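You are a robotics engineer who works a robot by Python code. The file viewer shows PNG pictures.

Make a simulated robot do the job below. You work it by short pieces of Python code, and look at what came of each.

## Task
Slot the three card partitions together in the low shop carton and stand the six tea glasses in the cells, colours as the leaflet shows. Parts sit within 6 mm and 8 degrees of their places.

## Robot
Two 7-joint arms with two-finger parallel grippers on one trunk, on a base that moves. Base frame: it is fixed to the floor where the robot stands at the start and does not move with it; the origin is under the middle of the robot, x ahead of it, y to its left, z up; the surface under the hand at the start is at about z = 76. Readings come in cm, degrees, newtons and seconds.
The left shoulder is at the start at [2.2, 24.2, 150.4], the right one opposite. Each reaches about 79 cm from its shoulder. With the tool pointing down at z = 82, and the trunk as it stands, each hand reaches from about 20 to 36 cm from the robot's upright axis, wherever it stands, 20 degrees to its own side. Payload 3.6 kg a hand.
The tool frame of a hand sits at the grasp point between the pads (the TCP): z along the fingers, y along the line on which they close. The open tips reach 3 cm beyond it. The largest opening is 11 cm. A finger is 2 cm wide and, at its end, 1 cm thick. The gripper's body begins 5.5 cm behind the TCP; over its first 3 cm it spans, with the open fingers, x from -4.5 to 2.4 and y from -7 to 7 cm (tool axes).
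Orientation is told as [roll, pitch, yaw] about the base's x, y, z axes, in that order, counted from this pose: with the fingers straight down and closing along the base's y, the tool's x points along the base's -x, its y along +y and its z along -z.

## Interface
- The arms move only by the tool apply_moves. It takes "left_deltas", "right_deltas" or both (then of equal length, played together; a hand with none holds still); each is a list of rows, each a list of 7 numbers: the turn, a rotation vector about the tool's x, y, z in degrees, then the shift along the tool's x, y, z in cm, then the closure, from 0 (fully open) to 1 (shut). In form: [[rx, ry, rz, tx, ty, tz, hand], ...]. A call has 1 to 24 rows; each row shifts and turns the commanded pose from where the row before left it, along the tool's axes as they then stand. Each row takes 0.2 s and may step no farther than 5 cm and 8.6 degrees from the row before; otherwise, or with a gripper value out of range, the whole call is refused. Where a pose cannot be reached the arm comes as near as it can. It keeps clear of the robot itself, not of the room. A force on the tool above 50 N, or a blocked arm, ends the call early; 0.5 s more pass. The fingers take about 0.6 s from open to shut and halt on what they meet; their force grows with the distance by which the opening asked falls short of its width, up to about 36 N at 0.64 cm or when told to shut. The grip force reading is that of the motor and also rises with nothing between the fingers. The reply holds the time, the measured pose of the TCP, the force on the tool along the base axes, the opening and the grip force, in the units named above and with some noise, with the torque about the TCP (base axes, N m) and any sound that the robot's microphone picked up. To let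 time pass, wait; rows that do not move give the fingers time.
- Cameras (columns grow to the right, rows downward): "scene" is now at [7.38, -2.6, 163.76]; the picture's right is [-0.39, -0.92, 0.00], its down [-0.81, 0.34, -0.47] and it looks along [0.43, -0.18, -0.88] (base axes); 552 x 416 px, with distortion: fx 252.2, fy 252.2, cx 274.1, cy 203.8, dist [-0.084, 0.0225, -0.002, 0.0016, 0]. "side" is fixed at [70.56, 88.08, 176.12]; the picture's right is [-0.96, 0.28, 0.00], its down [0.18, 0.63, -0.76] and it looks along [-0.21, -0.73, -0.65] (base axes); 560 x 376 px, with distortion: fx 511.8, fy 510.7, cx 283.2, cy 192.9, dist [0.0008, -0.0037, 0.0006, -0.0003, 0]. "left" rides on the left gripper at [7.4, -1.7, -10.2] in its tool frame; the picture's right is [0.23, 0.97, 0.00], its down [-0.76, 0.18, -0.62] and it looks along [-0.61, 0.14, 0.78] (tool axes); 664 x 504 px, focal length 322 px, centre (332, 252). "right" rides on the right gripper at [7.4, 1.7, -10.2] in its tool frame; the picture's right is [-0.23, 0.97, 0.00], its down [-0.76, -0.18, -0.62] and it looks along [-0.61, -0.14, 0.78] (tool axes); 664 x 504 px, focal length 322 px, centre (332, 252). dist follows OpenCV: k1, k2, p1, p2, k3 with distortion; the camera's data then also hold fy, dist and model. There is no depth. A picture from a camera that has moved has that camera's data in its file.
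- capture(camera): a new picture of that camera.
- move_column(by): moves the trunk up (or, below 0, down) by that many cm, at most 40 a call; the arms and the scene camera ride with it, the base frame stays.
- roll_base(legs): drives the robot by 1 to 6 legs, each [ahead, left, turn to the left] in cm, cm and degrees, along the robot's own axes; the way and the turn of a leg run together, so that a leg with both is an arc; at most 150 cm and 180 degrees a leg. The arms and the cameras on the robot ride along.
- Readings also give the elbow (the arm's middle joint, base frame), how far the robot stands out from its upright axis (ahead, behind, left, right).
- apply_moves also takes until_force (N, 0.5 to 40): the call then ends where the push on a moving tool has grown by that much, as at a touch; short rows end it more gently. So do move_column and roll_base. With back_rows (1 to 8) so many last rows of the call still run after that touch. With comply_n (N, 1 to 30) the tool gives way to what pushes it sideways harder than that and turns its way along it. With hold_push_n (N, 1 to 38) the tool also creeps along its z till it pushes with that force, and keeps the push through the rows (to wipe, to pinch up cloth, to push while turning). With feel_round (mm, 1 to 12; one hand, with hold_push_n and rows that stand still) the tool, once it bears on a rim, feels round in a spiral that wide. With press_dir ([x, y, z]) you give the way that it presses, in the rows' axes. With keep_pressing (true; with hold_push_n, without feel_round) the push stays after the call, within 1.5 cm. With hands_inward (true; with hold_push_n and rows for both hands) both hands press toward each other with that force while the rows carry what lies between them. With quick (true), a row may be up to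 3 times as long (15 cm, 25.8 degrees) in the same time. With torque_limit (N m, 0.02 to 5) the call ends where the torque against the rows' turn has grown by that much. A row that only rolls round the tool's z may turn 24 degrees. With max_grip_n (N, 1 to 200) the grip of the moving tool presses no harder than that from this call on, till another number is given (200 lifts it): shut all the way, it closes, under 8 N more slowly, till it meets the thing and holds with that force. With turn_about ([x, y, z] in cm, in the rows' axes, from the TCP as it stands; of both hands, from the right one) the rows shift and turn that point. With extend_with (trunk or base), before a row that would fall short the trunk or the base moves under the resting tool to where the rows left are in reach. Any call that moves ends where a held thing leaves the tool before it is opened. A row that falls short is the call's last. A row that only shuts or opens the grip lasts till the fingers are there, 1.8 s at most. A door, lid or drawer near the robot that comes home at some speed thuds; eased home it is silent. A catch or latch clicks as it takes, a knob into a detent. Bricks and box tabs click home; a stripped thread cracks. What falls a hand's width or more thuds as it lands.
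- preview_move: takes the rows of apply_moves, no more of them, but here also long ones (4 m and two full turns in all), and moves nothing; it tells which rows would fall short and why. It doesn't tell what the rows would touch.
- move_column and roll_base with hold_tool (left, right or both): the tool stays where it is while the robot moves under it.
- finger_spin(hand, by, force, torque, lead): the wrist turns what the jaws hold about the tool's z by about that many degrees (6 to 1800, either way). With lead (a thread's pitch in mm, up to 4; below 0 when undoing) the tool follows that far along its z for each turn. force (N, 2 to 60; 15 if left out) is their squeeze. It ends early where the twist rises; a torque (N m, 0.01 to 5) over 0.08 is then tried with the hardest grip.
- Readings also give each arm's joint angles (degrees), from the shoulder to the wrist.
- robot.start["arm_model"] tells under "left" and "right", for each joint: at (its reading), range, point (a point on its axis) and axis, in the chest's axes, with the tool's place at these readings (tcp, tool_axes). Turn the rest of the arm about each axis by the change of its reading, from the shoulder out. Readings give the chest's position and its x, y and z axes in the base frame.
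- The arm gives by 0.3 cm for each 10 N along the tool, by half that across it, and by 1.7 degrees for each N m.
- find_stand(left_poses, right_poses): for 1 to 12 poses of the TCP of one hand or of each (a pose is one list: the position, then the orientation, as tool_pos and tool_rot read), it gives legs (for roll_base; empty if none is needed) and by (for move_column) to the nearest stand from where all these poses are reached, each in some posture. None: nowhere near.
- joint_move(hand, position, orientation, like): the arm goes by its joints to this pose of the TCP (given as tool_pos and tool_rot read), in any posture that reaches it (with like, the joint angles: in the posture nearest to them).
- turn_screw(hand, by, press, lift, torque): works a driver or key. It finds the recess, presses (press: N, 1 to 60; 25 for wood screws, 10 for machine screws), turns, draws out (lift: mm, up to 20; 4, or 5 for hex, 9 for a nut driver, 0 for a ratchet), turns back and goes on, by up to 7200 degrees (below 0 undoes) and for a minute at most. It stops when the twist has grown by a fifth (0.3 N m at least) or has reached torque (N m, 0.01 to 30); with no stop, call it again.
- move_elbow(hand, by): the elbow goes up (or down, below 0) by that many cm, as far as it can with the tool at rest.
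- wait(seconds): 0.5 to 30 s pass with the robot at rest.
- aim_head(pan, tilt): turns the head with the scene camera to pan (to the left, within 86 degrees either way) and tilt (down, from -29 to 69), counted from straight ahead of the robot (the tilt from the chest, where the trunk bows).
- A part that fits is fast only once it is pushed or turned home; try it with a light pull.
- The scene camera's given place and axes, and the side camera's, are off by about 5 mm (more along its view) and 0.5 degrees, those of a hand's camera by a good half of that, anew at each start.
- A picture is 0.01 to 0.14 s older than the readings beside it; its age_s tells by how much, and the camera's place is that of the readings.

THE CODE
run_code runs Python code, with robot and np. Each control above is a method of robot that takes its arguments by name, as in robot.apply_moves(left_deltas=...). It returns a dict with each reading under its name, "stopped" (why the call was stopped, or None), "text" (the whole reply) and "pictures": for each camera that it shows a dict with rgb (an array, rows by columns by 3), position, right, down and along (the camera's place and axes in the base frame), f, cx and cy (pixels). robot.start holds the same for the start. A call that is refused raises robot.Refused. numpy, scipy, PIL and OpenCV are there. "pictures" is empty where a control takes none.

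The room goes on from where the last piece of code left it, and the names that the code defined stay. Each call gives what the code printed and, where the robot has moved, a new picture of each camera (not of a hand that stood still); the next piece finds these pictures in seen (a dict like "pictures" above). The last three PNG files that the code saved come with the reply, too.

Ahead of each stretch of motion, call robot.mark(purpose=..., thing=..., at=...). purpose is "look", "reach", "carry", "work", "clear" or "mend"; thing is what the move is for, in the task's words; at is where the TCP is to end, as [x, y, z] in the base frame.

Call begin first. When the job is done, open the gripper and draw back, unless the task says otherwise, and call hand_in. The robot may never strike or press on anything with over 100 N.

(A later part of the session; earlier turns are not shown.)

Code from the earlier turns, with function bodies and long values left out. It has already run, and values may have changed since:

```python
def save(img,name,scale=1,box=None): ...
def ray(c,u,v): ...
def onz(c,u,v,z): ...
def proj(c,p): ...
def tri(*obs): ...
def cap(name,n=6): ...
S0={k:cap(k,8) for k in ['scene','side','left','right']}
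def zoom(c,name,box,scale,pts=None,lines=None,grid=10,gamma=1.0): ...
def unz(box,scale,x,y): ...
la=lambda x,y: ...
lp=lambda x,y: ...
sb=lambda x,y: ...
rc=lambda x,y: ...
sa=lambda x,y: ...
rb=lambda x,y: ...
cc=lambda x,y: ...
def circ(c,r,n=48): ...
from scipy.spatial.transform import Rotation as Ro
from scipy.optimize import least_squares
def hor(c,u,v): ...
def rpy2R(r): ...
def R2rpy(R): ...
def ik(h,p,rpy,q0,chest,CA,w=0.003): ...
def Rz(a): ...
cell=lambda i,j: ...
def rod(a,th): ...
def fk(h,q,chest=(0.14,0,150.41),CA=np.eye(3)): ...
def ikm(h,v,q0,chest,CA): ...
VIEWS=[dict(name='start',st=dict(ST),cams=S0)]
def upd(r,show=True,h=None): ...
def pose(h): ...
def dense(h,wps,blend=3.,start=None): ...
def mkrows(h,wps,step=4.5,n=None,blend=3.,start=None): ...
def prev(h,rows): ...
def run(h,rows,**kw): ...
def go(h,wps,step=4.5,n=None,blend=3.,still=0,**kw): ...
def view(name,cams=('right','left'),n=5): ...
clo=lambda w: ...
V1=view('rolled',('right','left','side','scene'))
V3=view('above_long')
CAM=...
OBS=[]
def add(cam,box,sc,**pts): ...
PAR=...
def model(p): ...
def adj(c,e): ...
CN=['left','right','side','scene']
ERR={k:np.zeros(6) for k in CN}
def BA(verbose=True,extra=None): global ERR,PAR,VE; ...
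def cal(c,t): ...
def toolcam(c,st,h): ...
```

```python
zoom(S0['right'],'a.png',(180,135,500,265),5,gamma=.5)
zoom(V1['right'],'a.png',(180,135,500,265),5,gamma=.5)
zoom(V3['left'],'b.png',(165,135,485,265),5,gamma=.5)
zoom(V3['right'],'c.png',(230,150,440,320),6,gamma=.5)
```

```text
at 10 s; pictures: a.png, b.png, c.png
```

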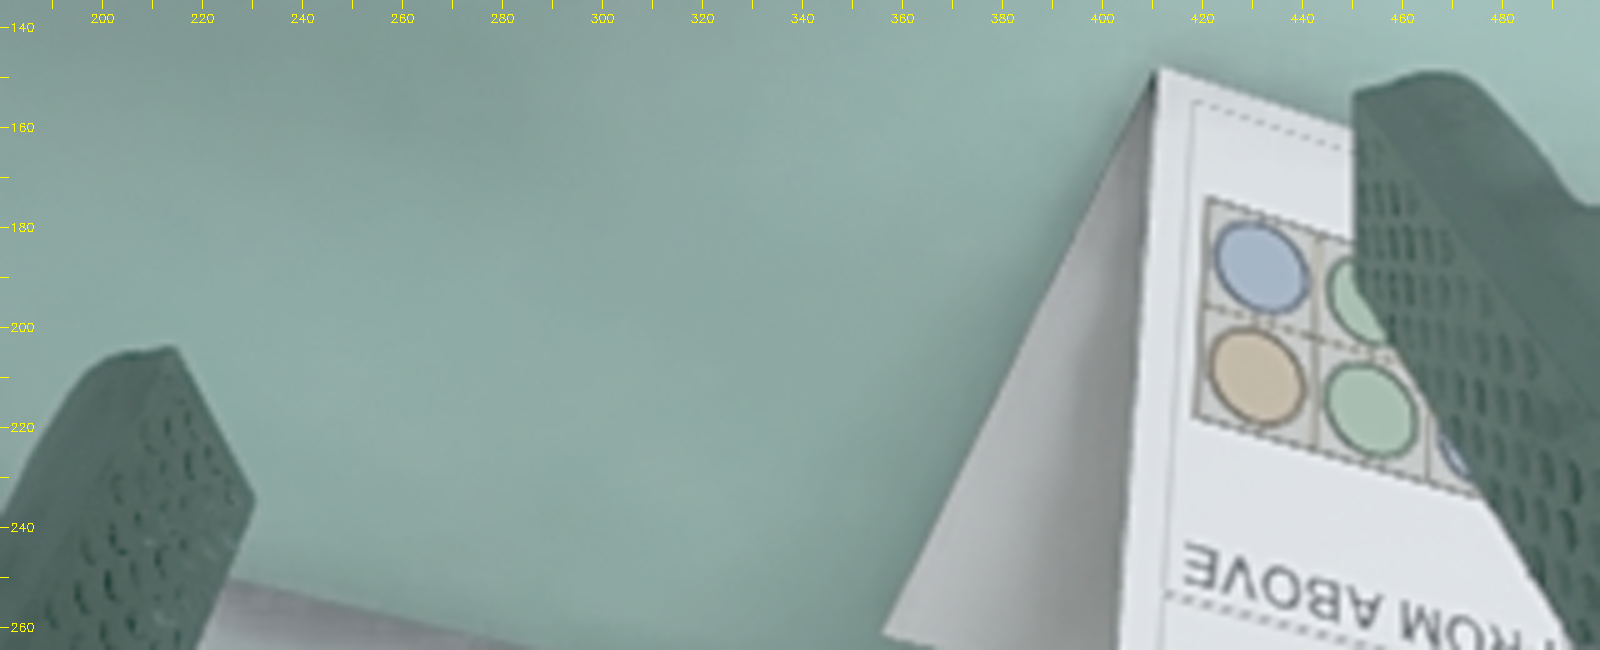

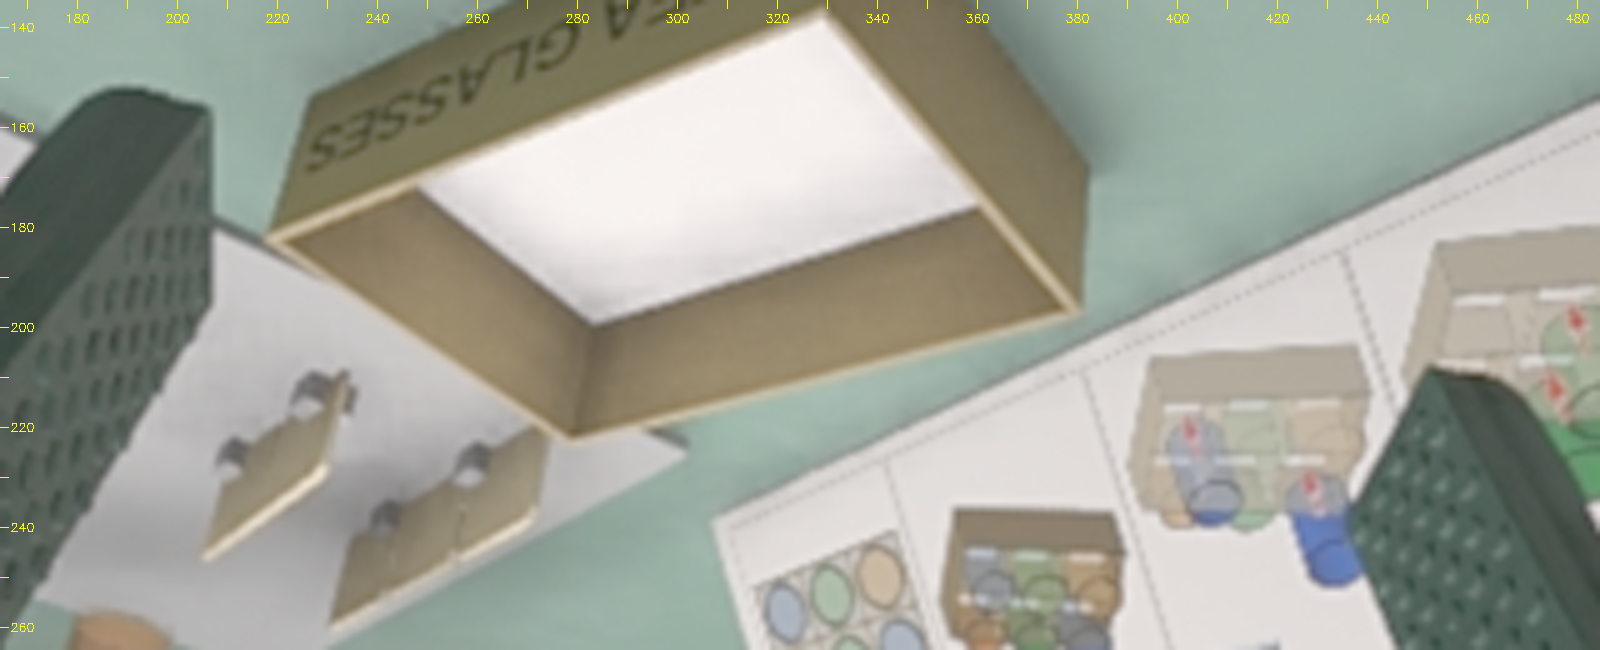

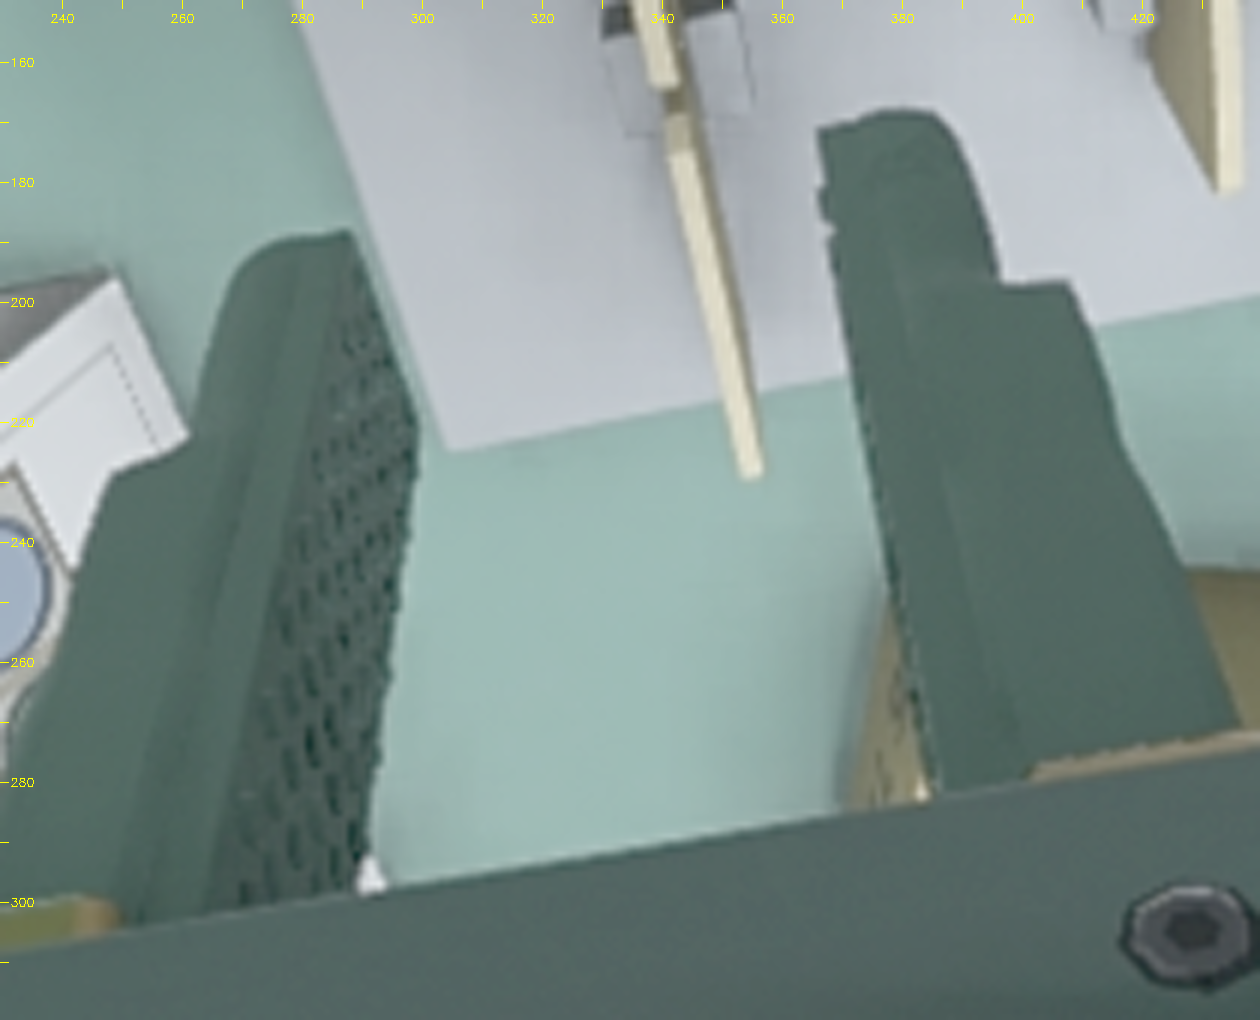

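```python
def mount(h):
    T=[toolcam(v['cams'][h],v['st'],h) for v in VIEWS if h in v['cams']]
    d=dict(T[0])
    for k in ['position','right','down','along']: d[k]=np.mean([t[k] for t in T],0)
    print(h,np.array([t['position'] for t in T]).round(2).tolist(),d['position'].round(3),d['along'].round(4))
    return d
MT={h:mount(h) for h in ['left','right']}
mp=(MT['right']['position']+MT['left']['position']*[1,-1,1])/2
MT['right']['position']=mp;MT['left']['position']=mp*[1,-1,1]
FO=[('right',1,1,11,unz((180,135),5,1353,92)),('right',-1,1,11,unz((180,135),5,1355,283)),('right',1,-1,11,unz((180,135),5,176,345)),('right',-1,-1,11,unz((180,135),5,256,499)),
('left',1,-1,11,unz((165,135),5,211,107)),('left',-1,-1,11,unz((165,135),5,213,301)),('left',1,1,11,unz((165,135),5,1428,365)),('left',-1,1,11,unz((165,135),5,1345,522)),
('right',1,1,3.55,unz((230,150),6,817,129)),('right',1,-1,3.55,unz((230,150),6,352,229)),('right',-1,-1,3.55,unz((230,150),6,419,428))]
PAR.update(tx=.93,tz=3.)
def extra(p,E,cs):
    r=[(proj(adj(MT[h],E[h]),[sx*p['tx'],sy*w/2,p['tz']])-uv)/.8 for h,sx,sy,w,uv in FO]
    return np.r_[np.concatenate(r),(p['tz']-3)/.15]
BA(extra=extra)
print((extra(PAR,ERR,None)*.8).round(1))
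```

```text
left [[7.47, -1.73, -10.29], [7.5, -1.62, -10.28], [7.37, -1.83, -10.34], [7.42, -1.86, -10.47]] [  7.441  -1.761 -10.345] [-0.606   0.1417  0.7828]
right [[7.33, 1.59, -10.3], [7.32, 1.73, -10.21], [7.43, 1.66, -10.3], [7.51, 1.69, -10.11]] [  7.397   1.667 -10.23 ] [-0.6074 -0.1409  0.7818]
cost 73.45793405820655 n 147
{'cx': (43.69, 0.04), 'cy': (10.63, 0.04), 'cyaw': (-22.69, 0.09), 'ca': (9.56, 0.02), 'cb': (6.41, 0.01), 'czt': (80.99, 0.11), 'zt': (75.98, 0.11), 'czf': (76.37, 0.13), 'bx': (36.45, 0.05), 'by': (-25.25, 0.05), 'byaw': (-6.54, 0.1), 'ba': (21.02, 0.04), 'bb': (13.95, 0.03), 'bz': (76.51, 0.12), 'lx': (46.16, 0.03), 'ly': (-15.67, 0.04), 'lyaw': (-6.6, 0.11), 'lz': (81.16, 0.12), 'le': (8.95, 0.02), 'ls': (3.12, 0.01), 'lm': (0.42, 0.01), 'ax': (39.19, 0.03), 'ay': (-14.88, 0.04), 'ayaw': (-6.69, 0.18), 'se': (5.83, 0.02), 'sx': (32.17, 0.04), 'sy': (-14.08, 0.08), 'fx': (56.64, 0.06), 'fy': (-10.93, 0.05), 'fz': (76.25, 0.14), 'tx': (0.93, 0.01), 'tz': (2.75, 0.14)}
left [ 0.02  0.21  0.14  0.19  0.09 -0.07] [0.03 0.09 0.11 0.08 0.08 0.07]
right [ 0.02  0.41 -0.27  0.03  0.16 -0.05] [0.03 0.09 0.11 0.12 0.1  0.08]
side [ 0.27 -0.01 -0.13 -0.02  0.07  0.16] [0.34 0.33 0.33 0.14 0.14 0.16]
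scene [-0.26 -0.22  0.15 -0.28 -0.27 -0.11] [0.31 0.33 0.22 0.26 0.24 0.16]
L0 [-0.04  0.02 -0.03 -0.02 -0.04 -0.02];R0 [ 0.   -0.03  0.01  0.02 -0.01 -0.03];D0 [ 0. -0. -0. -0.  0.  0.];L1 [-0.03 -0.02  0.    0.01 -0.04  0.01];R1 [ 0.01 -0.03 -0.    0.03  0.02 -0.01];L3 [ 0.03 -0.04 -0.    0.03  0.08 -0.  ];R3 [-0.    0.08 -0.02 -0.05  0.    0.03];C3 [-0. -0.  0. -0. -0. -0.];L0 L4 [-0.72 -0.32]
L0 B1 [-1.28 -0.62]
R0 L0 [ 1.06 -0.4 ]
R3 L1 [-0.9  -0.96]
R3 B1 [-0.15  1.11]
R1 L0 [0.65 0.1 ]
R1 L4 [-0.77 -0.32]
L1 L5 [ 0.63 -0.02]
L3 tBR [0.51 0.39]
[-0.1  0.2 -0.4 -0.1 -0.2 -0.1 -0.   0.1  1.  -0.1  0.8  0.  -0.2  0.7
 -0.4  0.7 -1.   0.3  0.7 -0.2  1.  -0.2 -1.3]
at 10 s; pictures: none, as the robot has not moved
```

```python
def campose(c,h):
    m=MT[h];Bt=np.c_[m['right'],m['down'],m['along']];Bb=np.c_[c['right'],c['down'],c['along']]
    u,_,vt=np.linalg.svd(Bb@Bt.T);R=u@vt
    return np.array(c['position'])-R@m['position'],R
for v in VIEWS:
    p,R=campose(v['cams']['right'],'right');print(v['name'],p.round(2),R2rpy(R).round(2),v['st']['right_tool_pos'])
robot.mark(purpose='reach',thing='long card partition',at=[46.16,-15.67,81.1])
rows=mkrows('right',[([46.16,-15.67,81.1],[0,0,83.4])],step=3,start=campose(V3['right'],'right'))
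prev('right',rows)
r=run('right',rows)
V4=view('at_long',('right',))
p,R=campose(V4['right'],'right');print(p.round(2),R2rpy(R).round(2))
M=model(PAR)
zoom(cal(V4['right'],'right'),'a.png',(230,0,460,320),4,pts=[M['L%d'%k] for k in range(6)],gamma=.6)
```

```text
start [ 36.84 -39.88 104.35] [ 0.05  0.   -0.  ] [36.75, -39.76, 104.34]
rolled [ 51.62 -22.   104.33] [ 0.03  0.09 24.11] [51.53, -22.04, 104.4]
above_long_high [ 46.23 -15.71  93.96] [-1.000e-02  8.000e-02  8.335e+01] [46.17, -15.7, 93.95]
above_long [ 46.23 -15.8   93.9 ] [-7.000e-02  1.200e-01  8.345e+01] [46.23, -15.7, 94.08]
6 rows: every row is in reach
t 12.0 stopped None tool_pos=[46.04, -15.41, 81.26] tool_rot=[0.0, 0.1, 83.4] force=[-0.1, -0.1, -0.2] moment=[0.01, 0.01, 0.03] width=3.51 gripper_force=0.0 joint angles=[1.1, 6.7, 7.8, 104.5, 141.6, 127.9, 69.1] elbow=[18.4, -23.86, 97.25]
["right joints allow a turn about the tool's z of: [40.0, -260.0]"]
[ 45.95 -15.46  81.23] [1.300e-01 3.000e-02 8.336e+01]
at 12 s; pictures: scene, right, side, a.png
```

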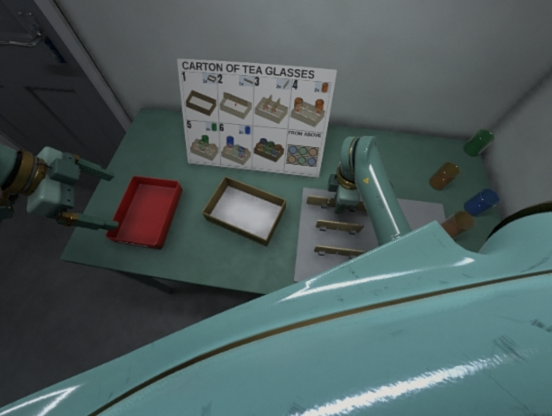

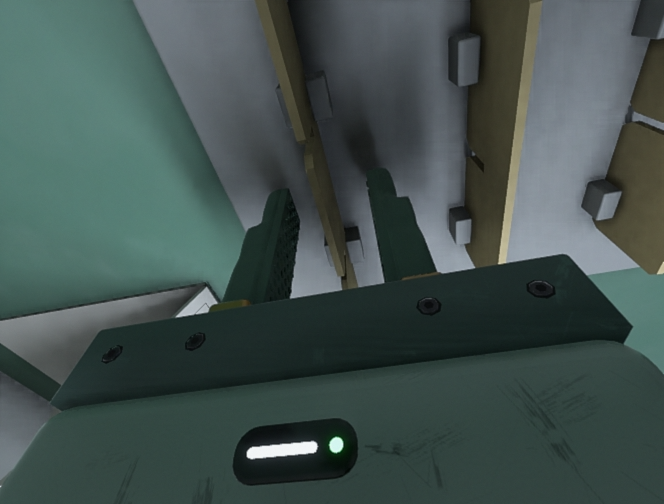

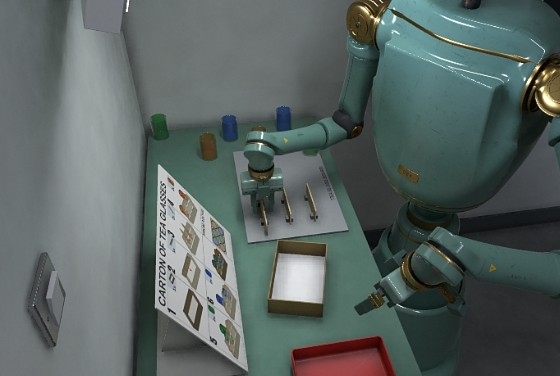

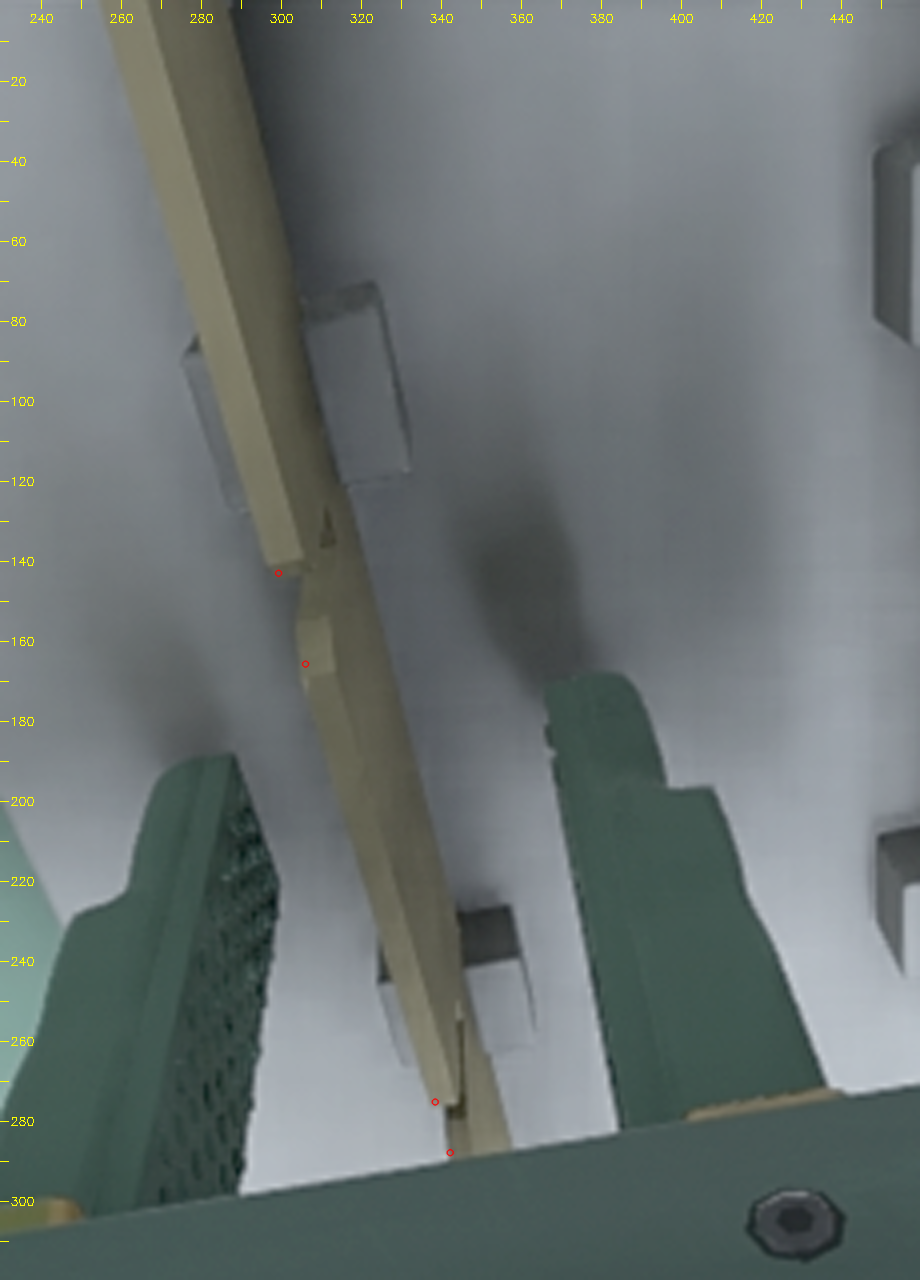

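```python
for i in range(4):
    r=robot.capture(camera='right');print({k:v for k,v in r.items() if k!='pictures'},r['pictures']['right']['position'],r['pictures']['right']['along'])
print(seen['right']['position'],seen['right']['along'])
CAM['R4']=('right',V4['right'])
add('R4',(230,0),4,L1=(285,562),L2=(318,674),L3=(447,1106))
TC=lambda h='right':adj(MT[h],ERR[h])
for k,xy in dict(L1=(285,562),L2=(318,674),L3=(447,1106),top=(127,0)).items():
    print(k,onz(TC(),*unz((230,0),4,*xy),81.24-81.16).round(2))
zoom(cal(V4['right'],'right'),'a.png',(430,0,664,300),5,gamma=.7)
zoom(cal(V4['right'],'right'),'b.png',(280,110,380,300),8,gamma=.6)
```

```text
{'stopped': None, 'text': 'taken', 'taken': ''} [ 43.41 -22.63  91.53] [ 0.2084  0.5868 -0.7825]
{'stopped': None, 'text': 'taken', 'taken': ''} [ 43.41 -22.63  91.53] [ 0.2084  0.5868 -0.7825]
{'stopped': None, 'text': 'taken', 'taken': ''} [ 43.41 -22.63  91.53] [ 0.2084  0.5868 -0.7825]
{'stopped': None, 'text': 'taken', 'taken': ''} [ 43.41 -22.63  91.53] [ 0.2084  0.5868 -0.7825]
[ 43.41 -22.63  91.53] [ 0.2084  0.5868 -0.7825]
L1 [ 3.78 -0.16  0.08]
L2 [ 2.76 -0.15  0.08]
L3 [-2.62 -0.12  0.08]
top [ 7.6  -0.12  0.08]
at 12 s; pictures: a.png, b.png
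```

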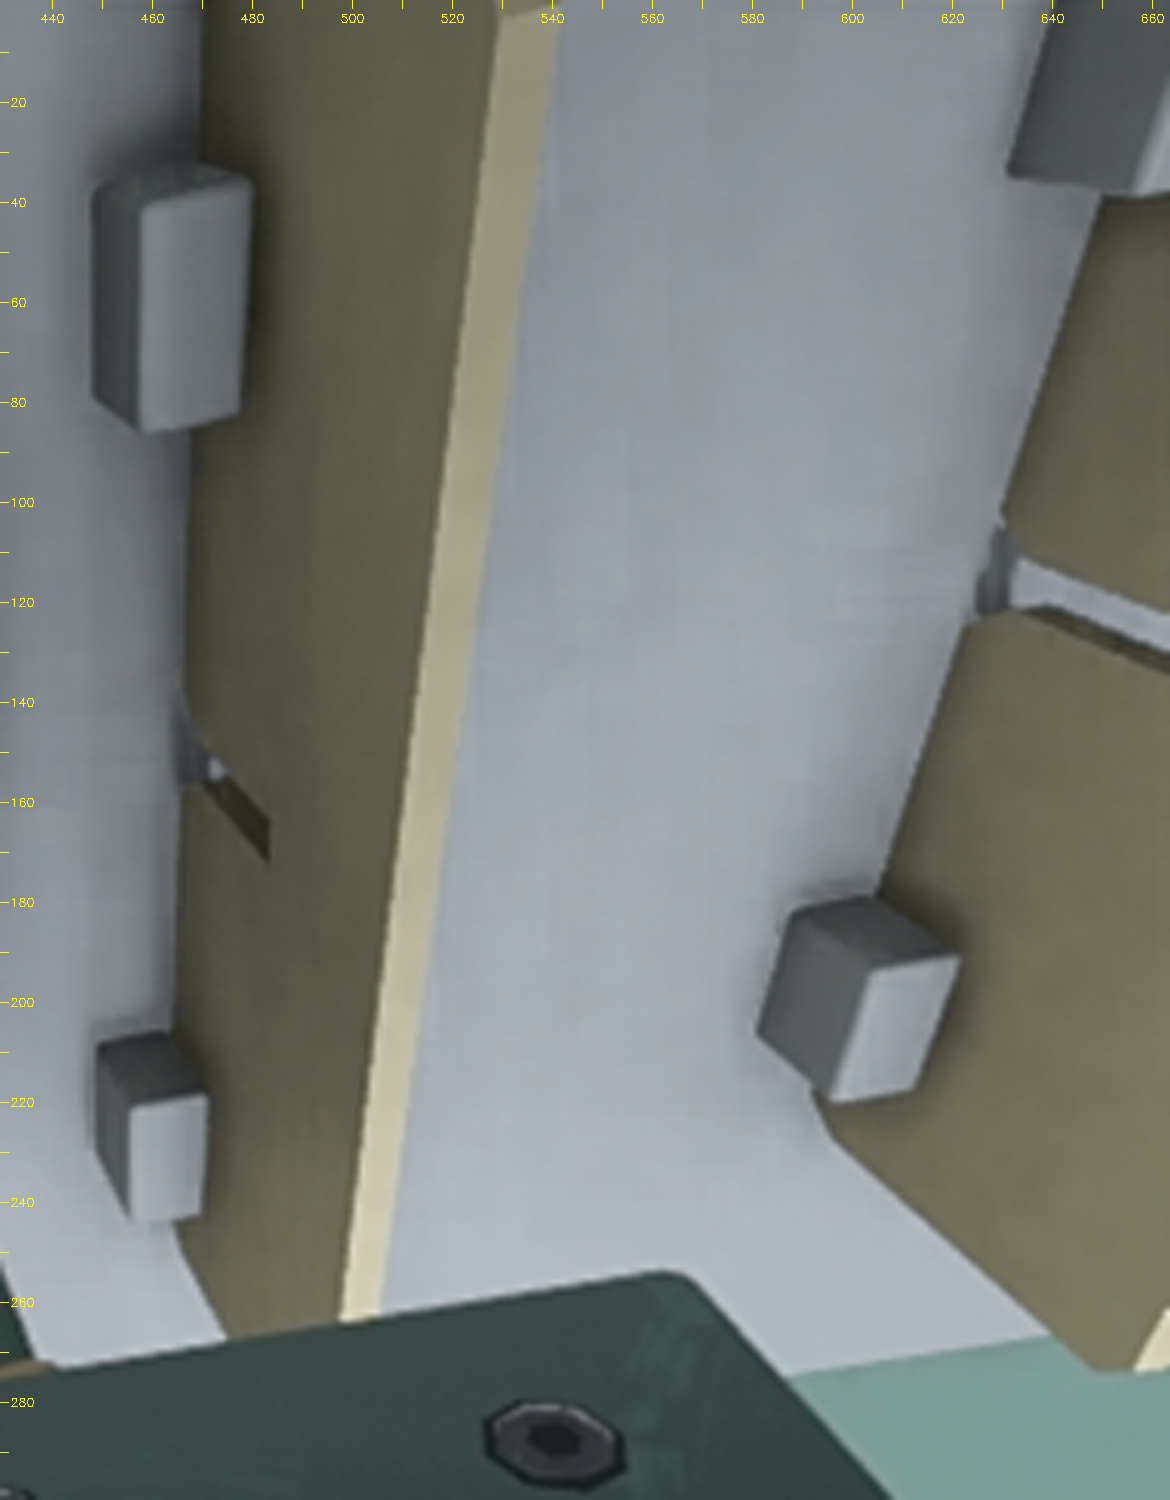

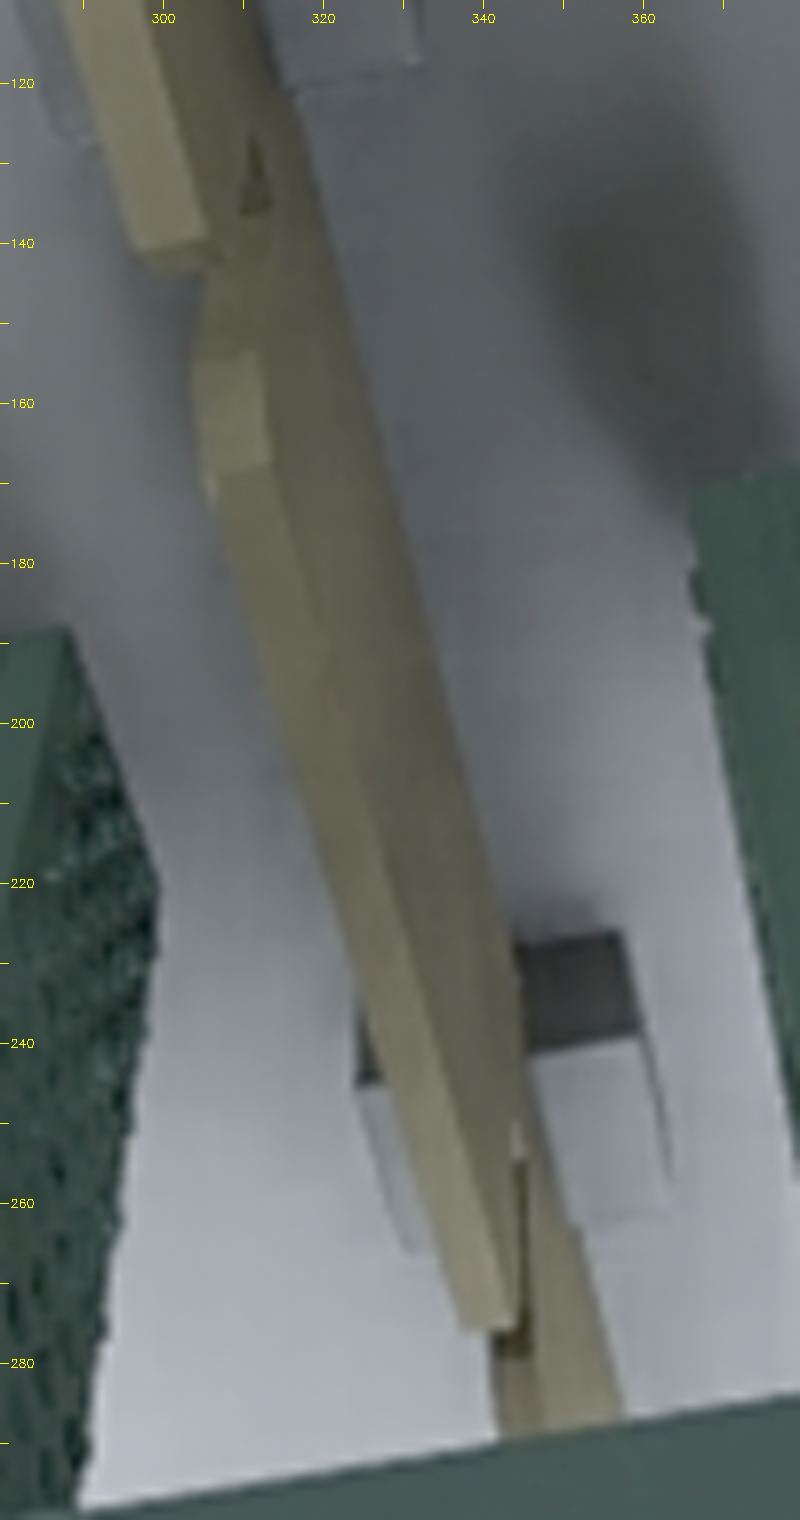

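```python
r=run('right',[[0,0,0,.2,-.13,0,clo(1.6)],[0,0,0,0,0,0,1.0]],max_grip_n=22)
V5=view('grip_long',('right',))
p,R=campose(V5['right'],'right');print(p.round(2),R2rpy(R).round(2))
zoom(cal(V5['right'],'right'),'a.png',(230,0,460,320),4,pts=[M['L%d'%k] for k in range(6)],gamma=.6)
```

```text
t 13.4 stopped None tool_pos=[46.13, -15.82, 81.38] tool_rot=[0.1, 0.2, 83.3] force=[0.1, 0.4, 0.4] moment=[0.05, 0.02, -0.02] width=0.22 gripper_force=23.0 joint angles=[1.2, 7.0, 8.1, 104.3, 141.7, 128.1, 68.8] elbow=[18.87, -24.34, 97.02]
["right joints allow a turn about the tool's z of: [40.0, -260.0]"]
[ 46.14 -15.67  81.28] [-1.000e-02  1.400e-01  8.331e+01]
at 13 s; pictures: scene, right, side, a.png
```

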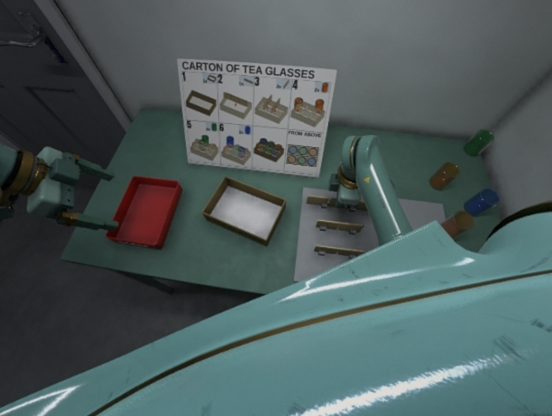

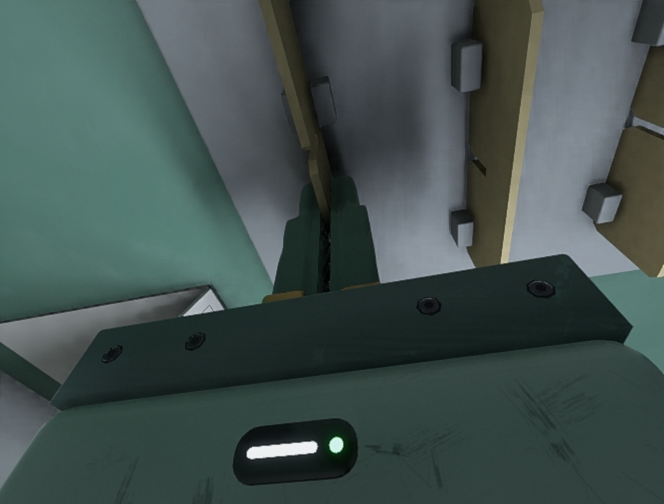

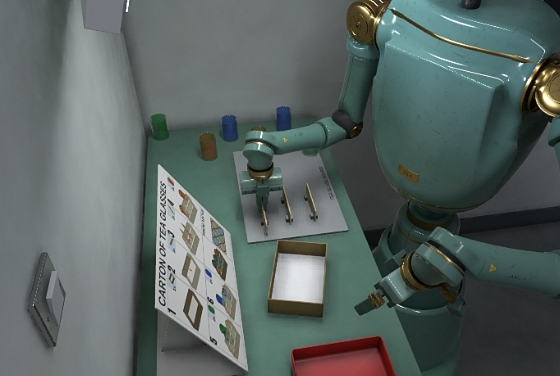

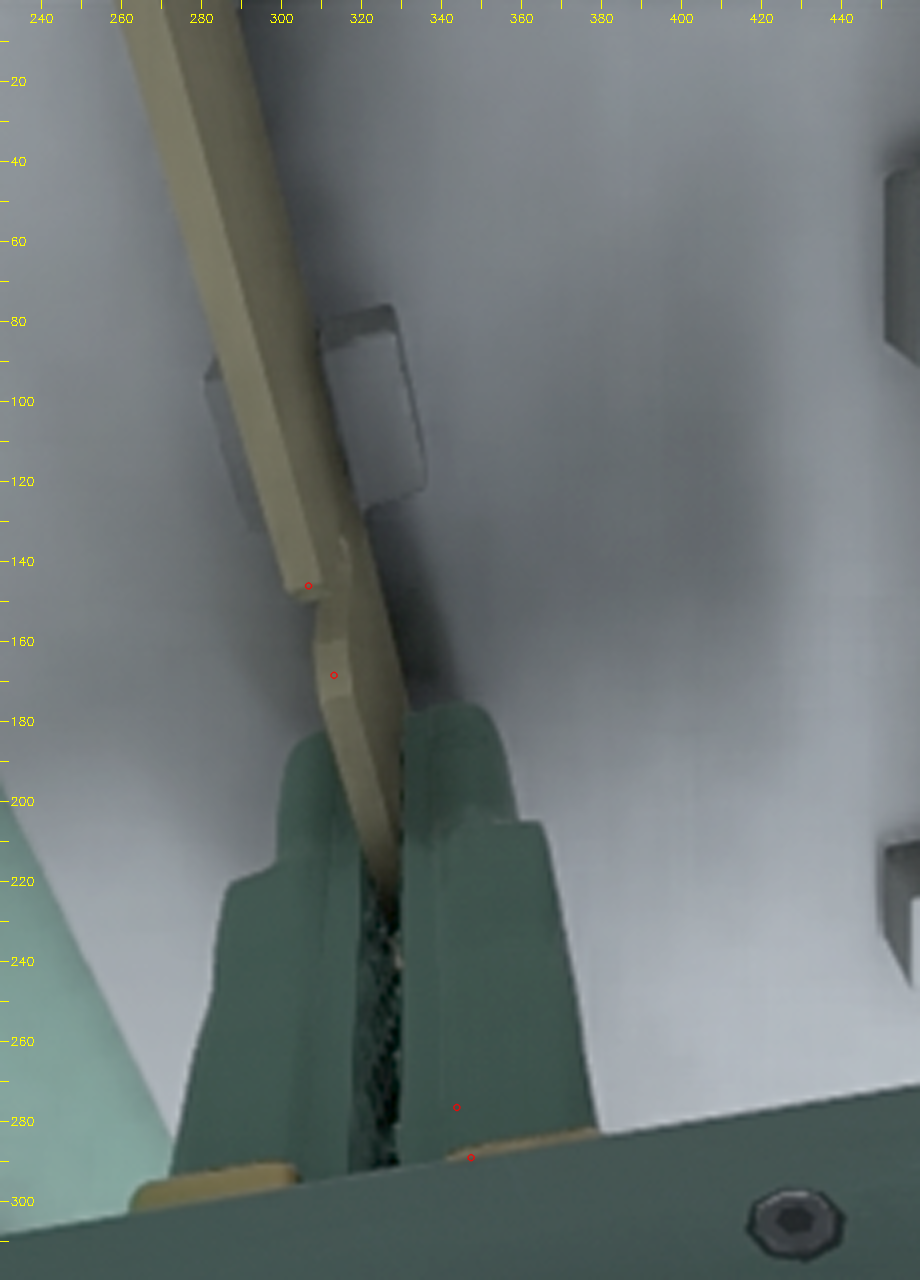

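```python
def est(h,c=None):
    c=c or robot.capture(camera=h)['pictures'][h]
    p1,R1=campose(c,h);p2,R2=pose(h)
    return (p1+p2)/2,Ro.from_matrix([R1,R2]).mean().as_matrix()
def camat(h,p,R,rgb):
    m=MT[h];d=dict(m);d['position']=p+R@m['position'];d['rgb']=rgb
    for k in ['right','down','along']: d[k]=R@m[k]
    return d
def look(name,h='right',n=5):
    c=view(name,(h,),n)[h];p,R=est(h,c);print(name,'est',p.round(2),R2rpy(R).round(2));return camat(h,p,R,c['rgb'])
CMD={'right':(np.array([46.14,-15.70,81.29]),rpy2R([0.03,0.1,83.35]))}
def integ(p,R,rows):
    for r in rows: p=p+R@np.array(r[3:6]);R=R@Ro.from_rotvec(np.radians(r[:3])).as_matrix()
    return p,R
def mv(wps,h='right',step=4.5,n=None,blend=3.,still=0,check=True,**kw):
    rows=mkrows(h,wps,step,n,blend,start=CMD[h]);rows+=[[0,0,0,0,0,0,rows[-1][6]]]*still
    if check:
        t=robot.preview_move(**{h+'_deltas':rows[:24]})['text']
        if 'every row is in reach' not in t: print(len(rows),'NOT RUN:',t);return None
    r=run(h,rows,**kw)
    CMD[h]=est(h) if r['stopped'] else integ(*CMD[h],rows)
    print(len(rows),'rows; cmd',CMD[h][0].round(2));return r
robot.mark(purpose='carry',thing='long card partition',at=[43.68,10.6,81.1])
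r=mv([([46.14,-15.7,87.6],None),([43.68,10.6,87.6],[0,0,67.35]),([43.68,10.6,86.6],None)],step=3.2,blend=2.8)
H1=look('hover_long');H1L=look('hover_long','left')
def box(p,z,ins=0):
    return np.array([Rz(p['cyaw'])@[j*(p['cb']-ins),i*(p['ca']-ins),0]+[p['cx'],p['cy'],z] for j,i in[(-1,-1),(1,-1),(1,1),(-1,1),(-1,-1)]])
zoom(cal(H1,'right'),'a.png',(130,0,530,320),3,pts=list(box(PAR,PAR['czt']))+list(box(PAR,PAR['czf'],.3)),gamma=.7)
zoom(cal(H1L,'left'),'b.png',(200,90,400,280),6,gamma=.8)
```

```text
t 16.4 stopped None tool_pos=[43.62, 10.54, 86.58] tool_rot=[0.3, 0.0, 67.5] force=[-0.2, 0.7, 0.3] moment=[0.01, 0.01, -0.01] width=0.27 gripper_force=23.4 joint angles=[22.2, -9.1, -21.7, 87.2, 127.2, 136.5, 108.2] elbow=[24.12, -10.34, 99.93]
["right joints allow a turn about the tool's z of: [0.0, -310.0]"]
13 rows; cmd [43.68 10.6  86.6 ]
hover_long est [43.62 10.46 86.55] [ 0.2  -0.07 67.41]
hover_long est [ 34.98  36.16 101.03] [-3.000e-02 -2.805e+01 -6.796e+01]
at 16 s; pictures: scene, right, side, a.png, b.png
```

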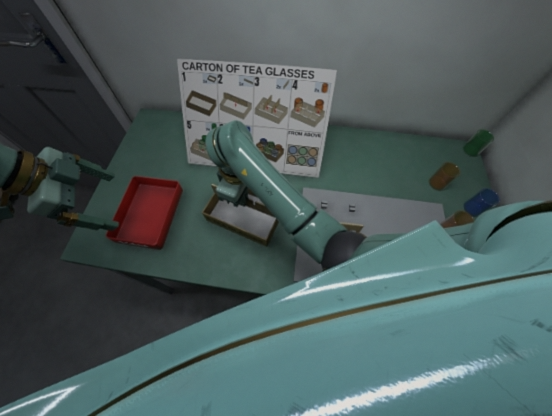

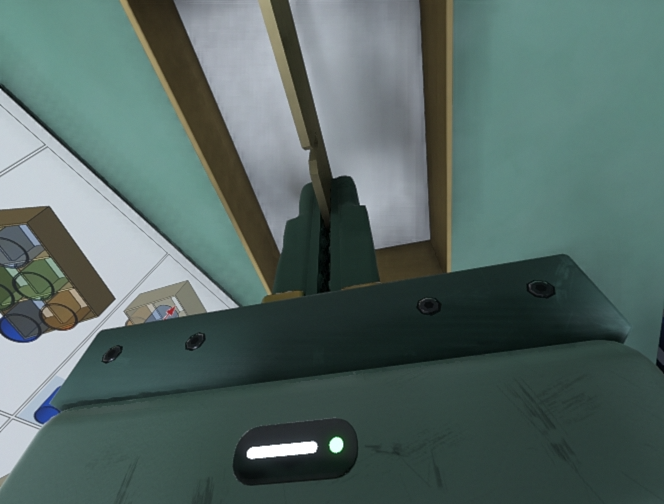

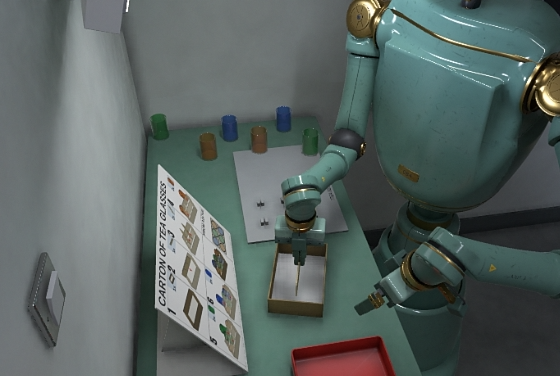

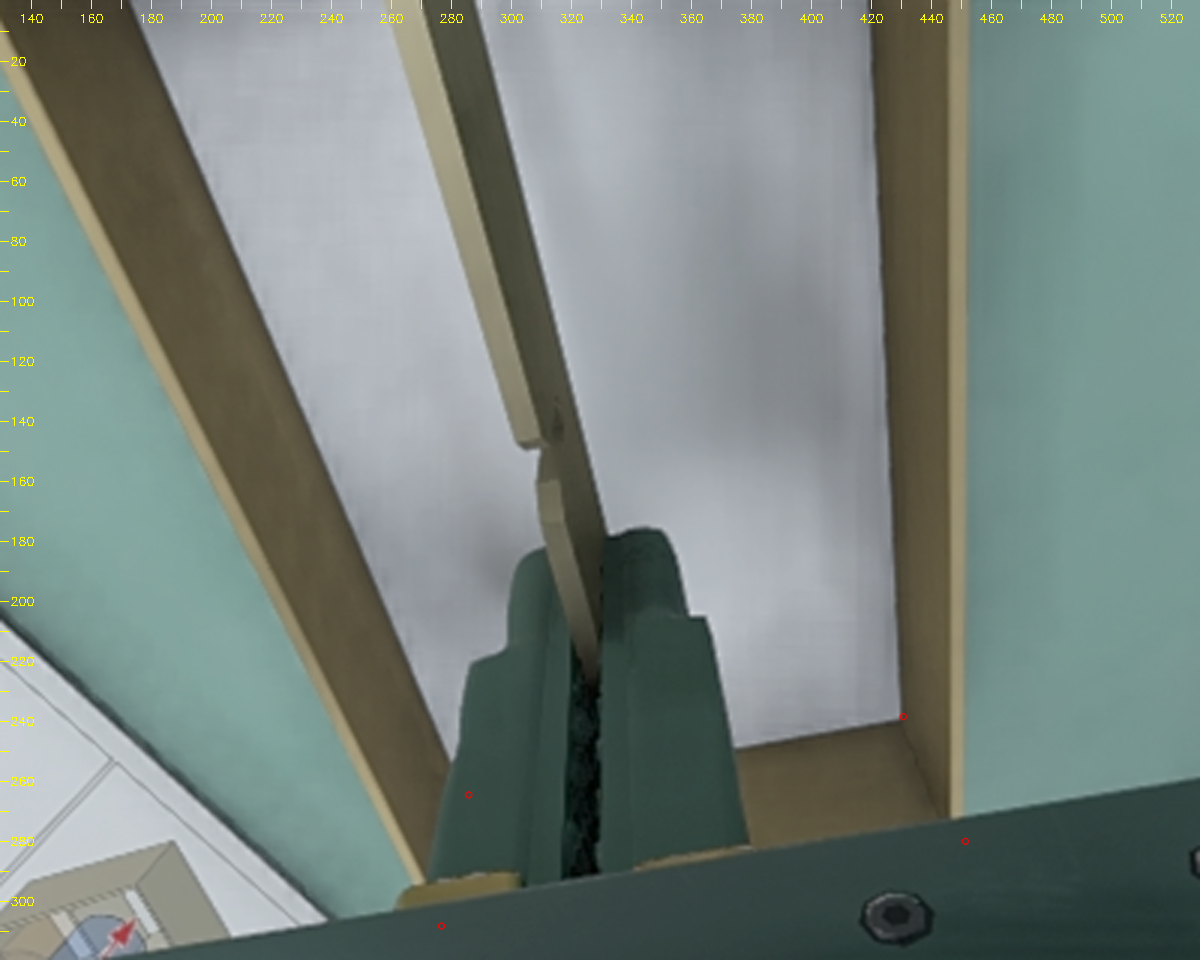

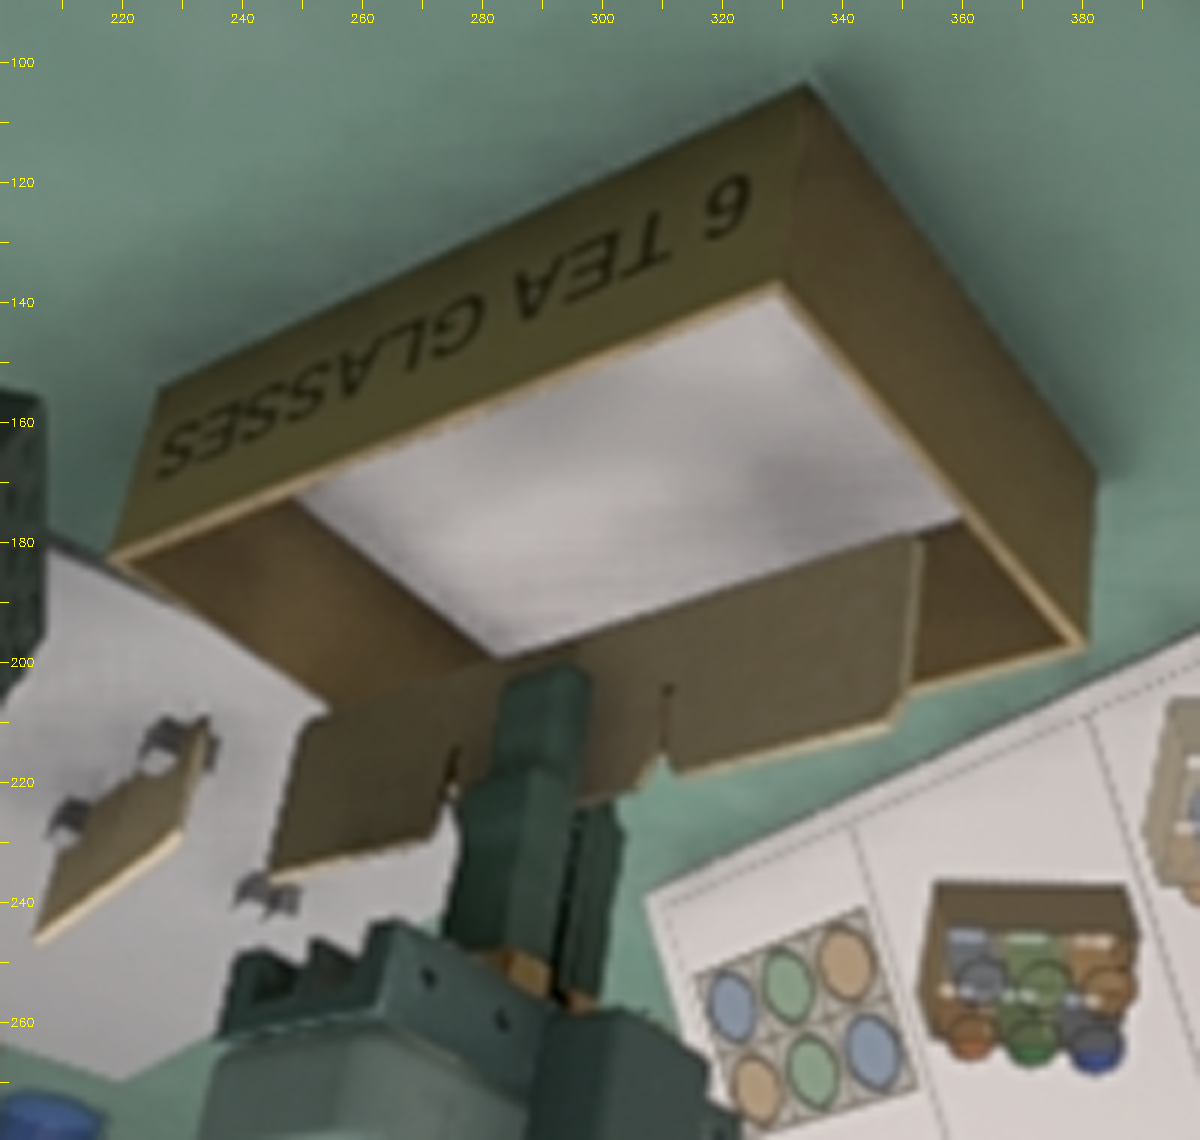

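```python
z0=86.57
f=lambda x,y,z:onz(TC(),*unz((130,0),3,x,y),z0-z).round(2)
print('rim front',f(957,0,81),f(957,815,81),'rim back',f(0,45,81),f(418,880,81))
print('floor front',f(870,0,76.37),f(902,720,76.37),'floor back',f(130,0,76.37),f(450,760,76.37),'far',f(737,748,76.37))
print('slot',onz(TC(),*unz((130,0),3,527,441),.12),onz(TC(),*unz((130,0),3,552,520),.12))
# left camera, re-anchored on carton corners
def anchor(c,pts,uvs,prior=(.08,.08,.08,.08,.08,.08)):
    s=least_squares(lambda e:np.r_[((proj(adj(c,e),pts)-uvs)/.3).ravel(),e/np.array(prior)],np.zeros(6));print('anchor',s.x.round(2),(s.fun[:-6]*.3).round(1));return adj(c,s.x)
M=model(PAR)
uz=lambda x,y:unz((200,90),6,x,y)
cl=anchor(cal(H1L,'left'),[M[k] for k in['tFR','tFL','tBL','gFL','gFR','gBL']],np.array([uz(108,557),uz(780,280),uz(1089,647),uz(808,80),uz(161,388),uz(1098,471)]))
def toC(p): return Rz(-PAR['cyaw'])@(np.array(p)-[PAR['cx'],PAR['cy'],0])
def frC(p): return Rz(PAR['cyaw'])@np.array(p,float)+[PAR['cx'],PAR['cy'],0]
def onC(c,u,v,ax,val):
    o,d=ray(c,u,v);o=toC(o);d=Rz(-PAR['cyaw'])@d;return (o+d*(val-o[ax])/d[ax]).round(2)
for n,xy,w in [('left end far edge',(921,570),.17),('left end far edge',(913,670),.17),('right end near edge',(299,735),-.17),('right end near edge',(272,865),-.17),('slot',(665,730),0),('slot',(452,775),0)]: print(n,onC(cl,*uz(*xy),0,w))
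print(toC([43.62,10.46,0]))
```

```text
rim front [6.09 6.24 5.57] [-8.86  6.19  5.57] rim back [ 8.52 -6.45  5.57] [-8.08 -6.46  5.57]
floor front [ 6.09  6.08 10.2 ] [-9.57  6.03 10.2 ] floor back [ 8.92 -6.23 10.2 ] [-8.13 -6.28 10.2 ] far [-9.51  1.56 10.2 ]
slot [ 3.52147785 -0.07953983  0.12      ] [ 2.52448901 -0.05106747  0.12      ]
anchor [-0.09 -0.04 -0.01 -0.   -0.07  0.02] [ 0.1 -0.3 -0.1 -0.3 -0.1 -0.   0.   0.1 -0.1  0.2  0.   0.3]
left end far edge [ 0.17  8.89 82.81]
left end far edge [ 0.17  8.94 85.25]
right end near edge [-0.17 -9.31 82.42]
right end near edge [-0.17 -9.1  86.22]
slot [ 0.    2.82 85.21]
slot [ 0.   -3.54 84.86]
[ 0.00121151 -0.18736534  0.        ]
at 16 s; pictures: none, as the robot has not moved
```

```python
def rr_(rows,h='right',**kw):
    r=run(h,rows,**kw);CMD[h]=est(h) if r['stopped'] else integ(*CMD[h],rows);print('cmd',CMD[h][0].round(2));return r
g=1.0
rows=[[0,0,0,-.17,-.05,.2,g]]+[[0,0,0,0,0,d,g] for d in [.25,.25,.25,.25,.4,.5,.5,.5,.5,.5,.5,.35,.2,.15,.1,.1,.1,.1]]+[[0,0,0,0,0,0,g]]*2
r=rr_(rows,until_force=3)
H2=look('in_long');H2L=look('in_long','left')
zoom(cal(H2L,'left'),'b.png',(200,90,400,280),6,gamma=.8)
```

```text
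t 21.0 stopped stopped in row 20 (right hand): the force on the tool changed by as much as was asked; the commanded pose now lies on the row's line, as far along as the tool got tool_pos=[43.86, 10.76, 80.97] tool_rot=[0.3, 0.0, 67.5] force=[0.5, -0.1, 0.1] moment=[0.01, 0.0, 0.01] width=0.27 gripper_force=23.1 joint angles=[22.2, -8.1, -22.8, 76.6, 140.0, 118.4, 120.7] elbow=[24.6, -10.9, 99.83]
["right joints allow a turn about the tool's z of: [0.0, -310.0]", "stopped in row 20 (right hand): the force on the tool changed by as much as was asked; the commanded pose now lies on the row's line, as far along as the tool got"]
cmd [43.85 10.77 80.93]
in_long est [43.85 10.77 80.93] [ 0.22 -0.08 67.45]
in_long est [ 34.97  36.17 101.01] [-4.000e-02 -2.806e+01 -6.795e+01]
at 21 s; pictures: scene, right, side, b.png
```

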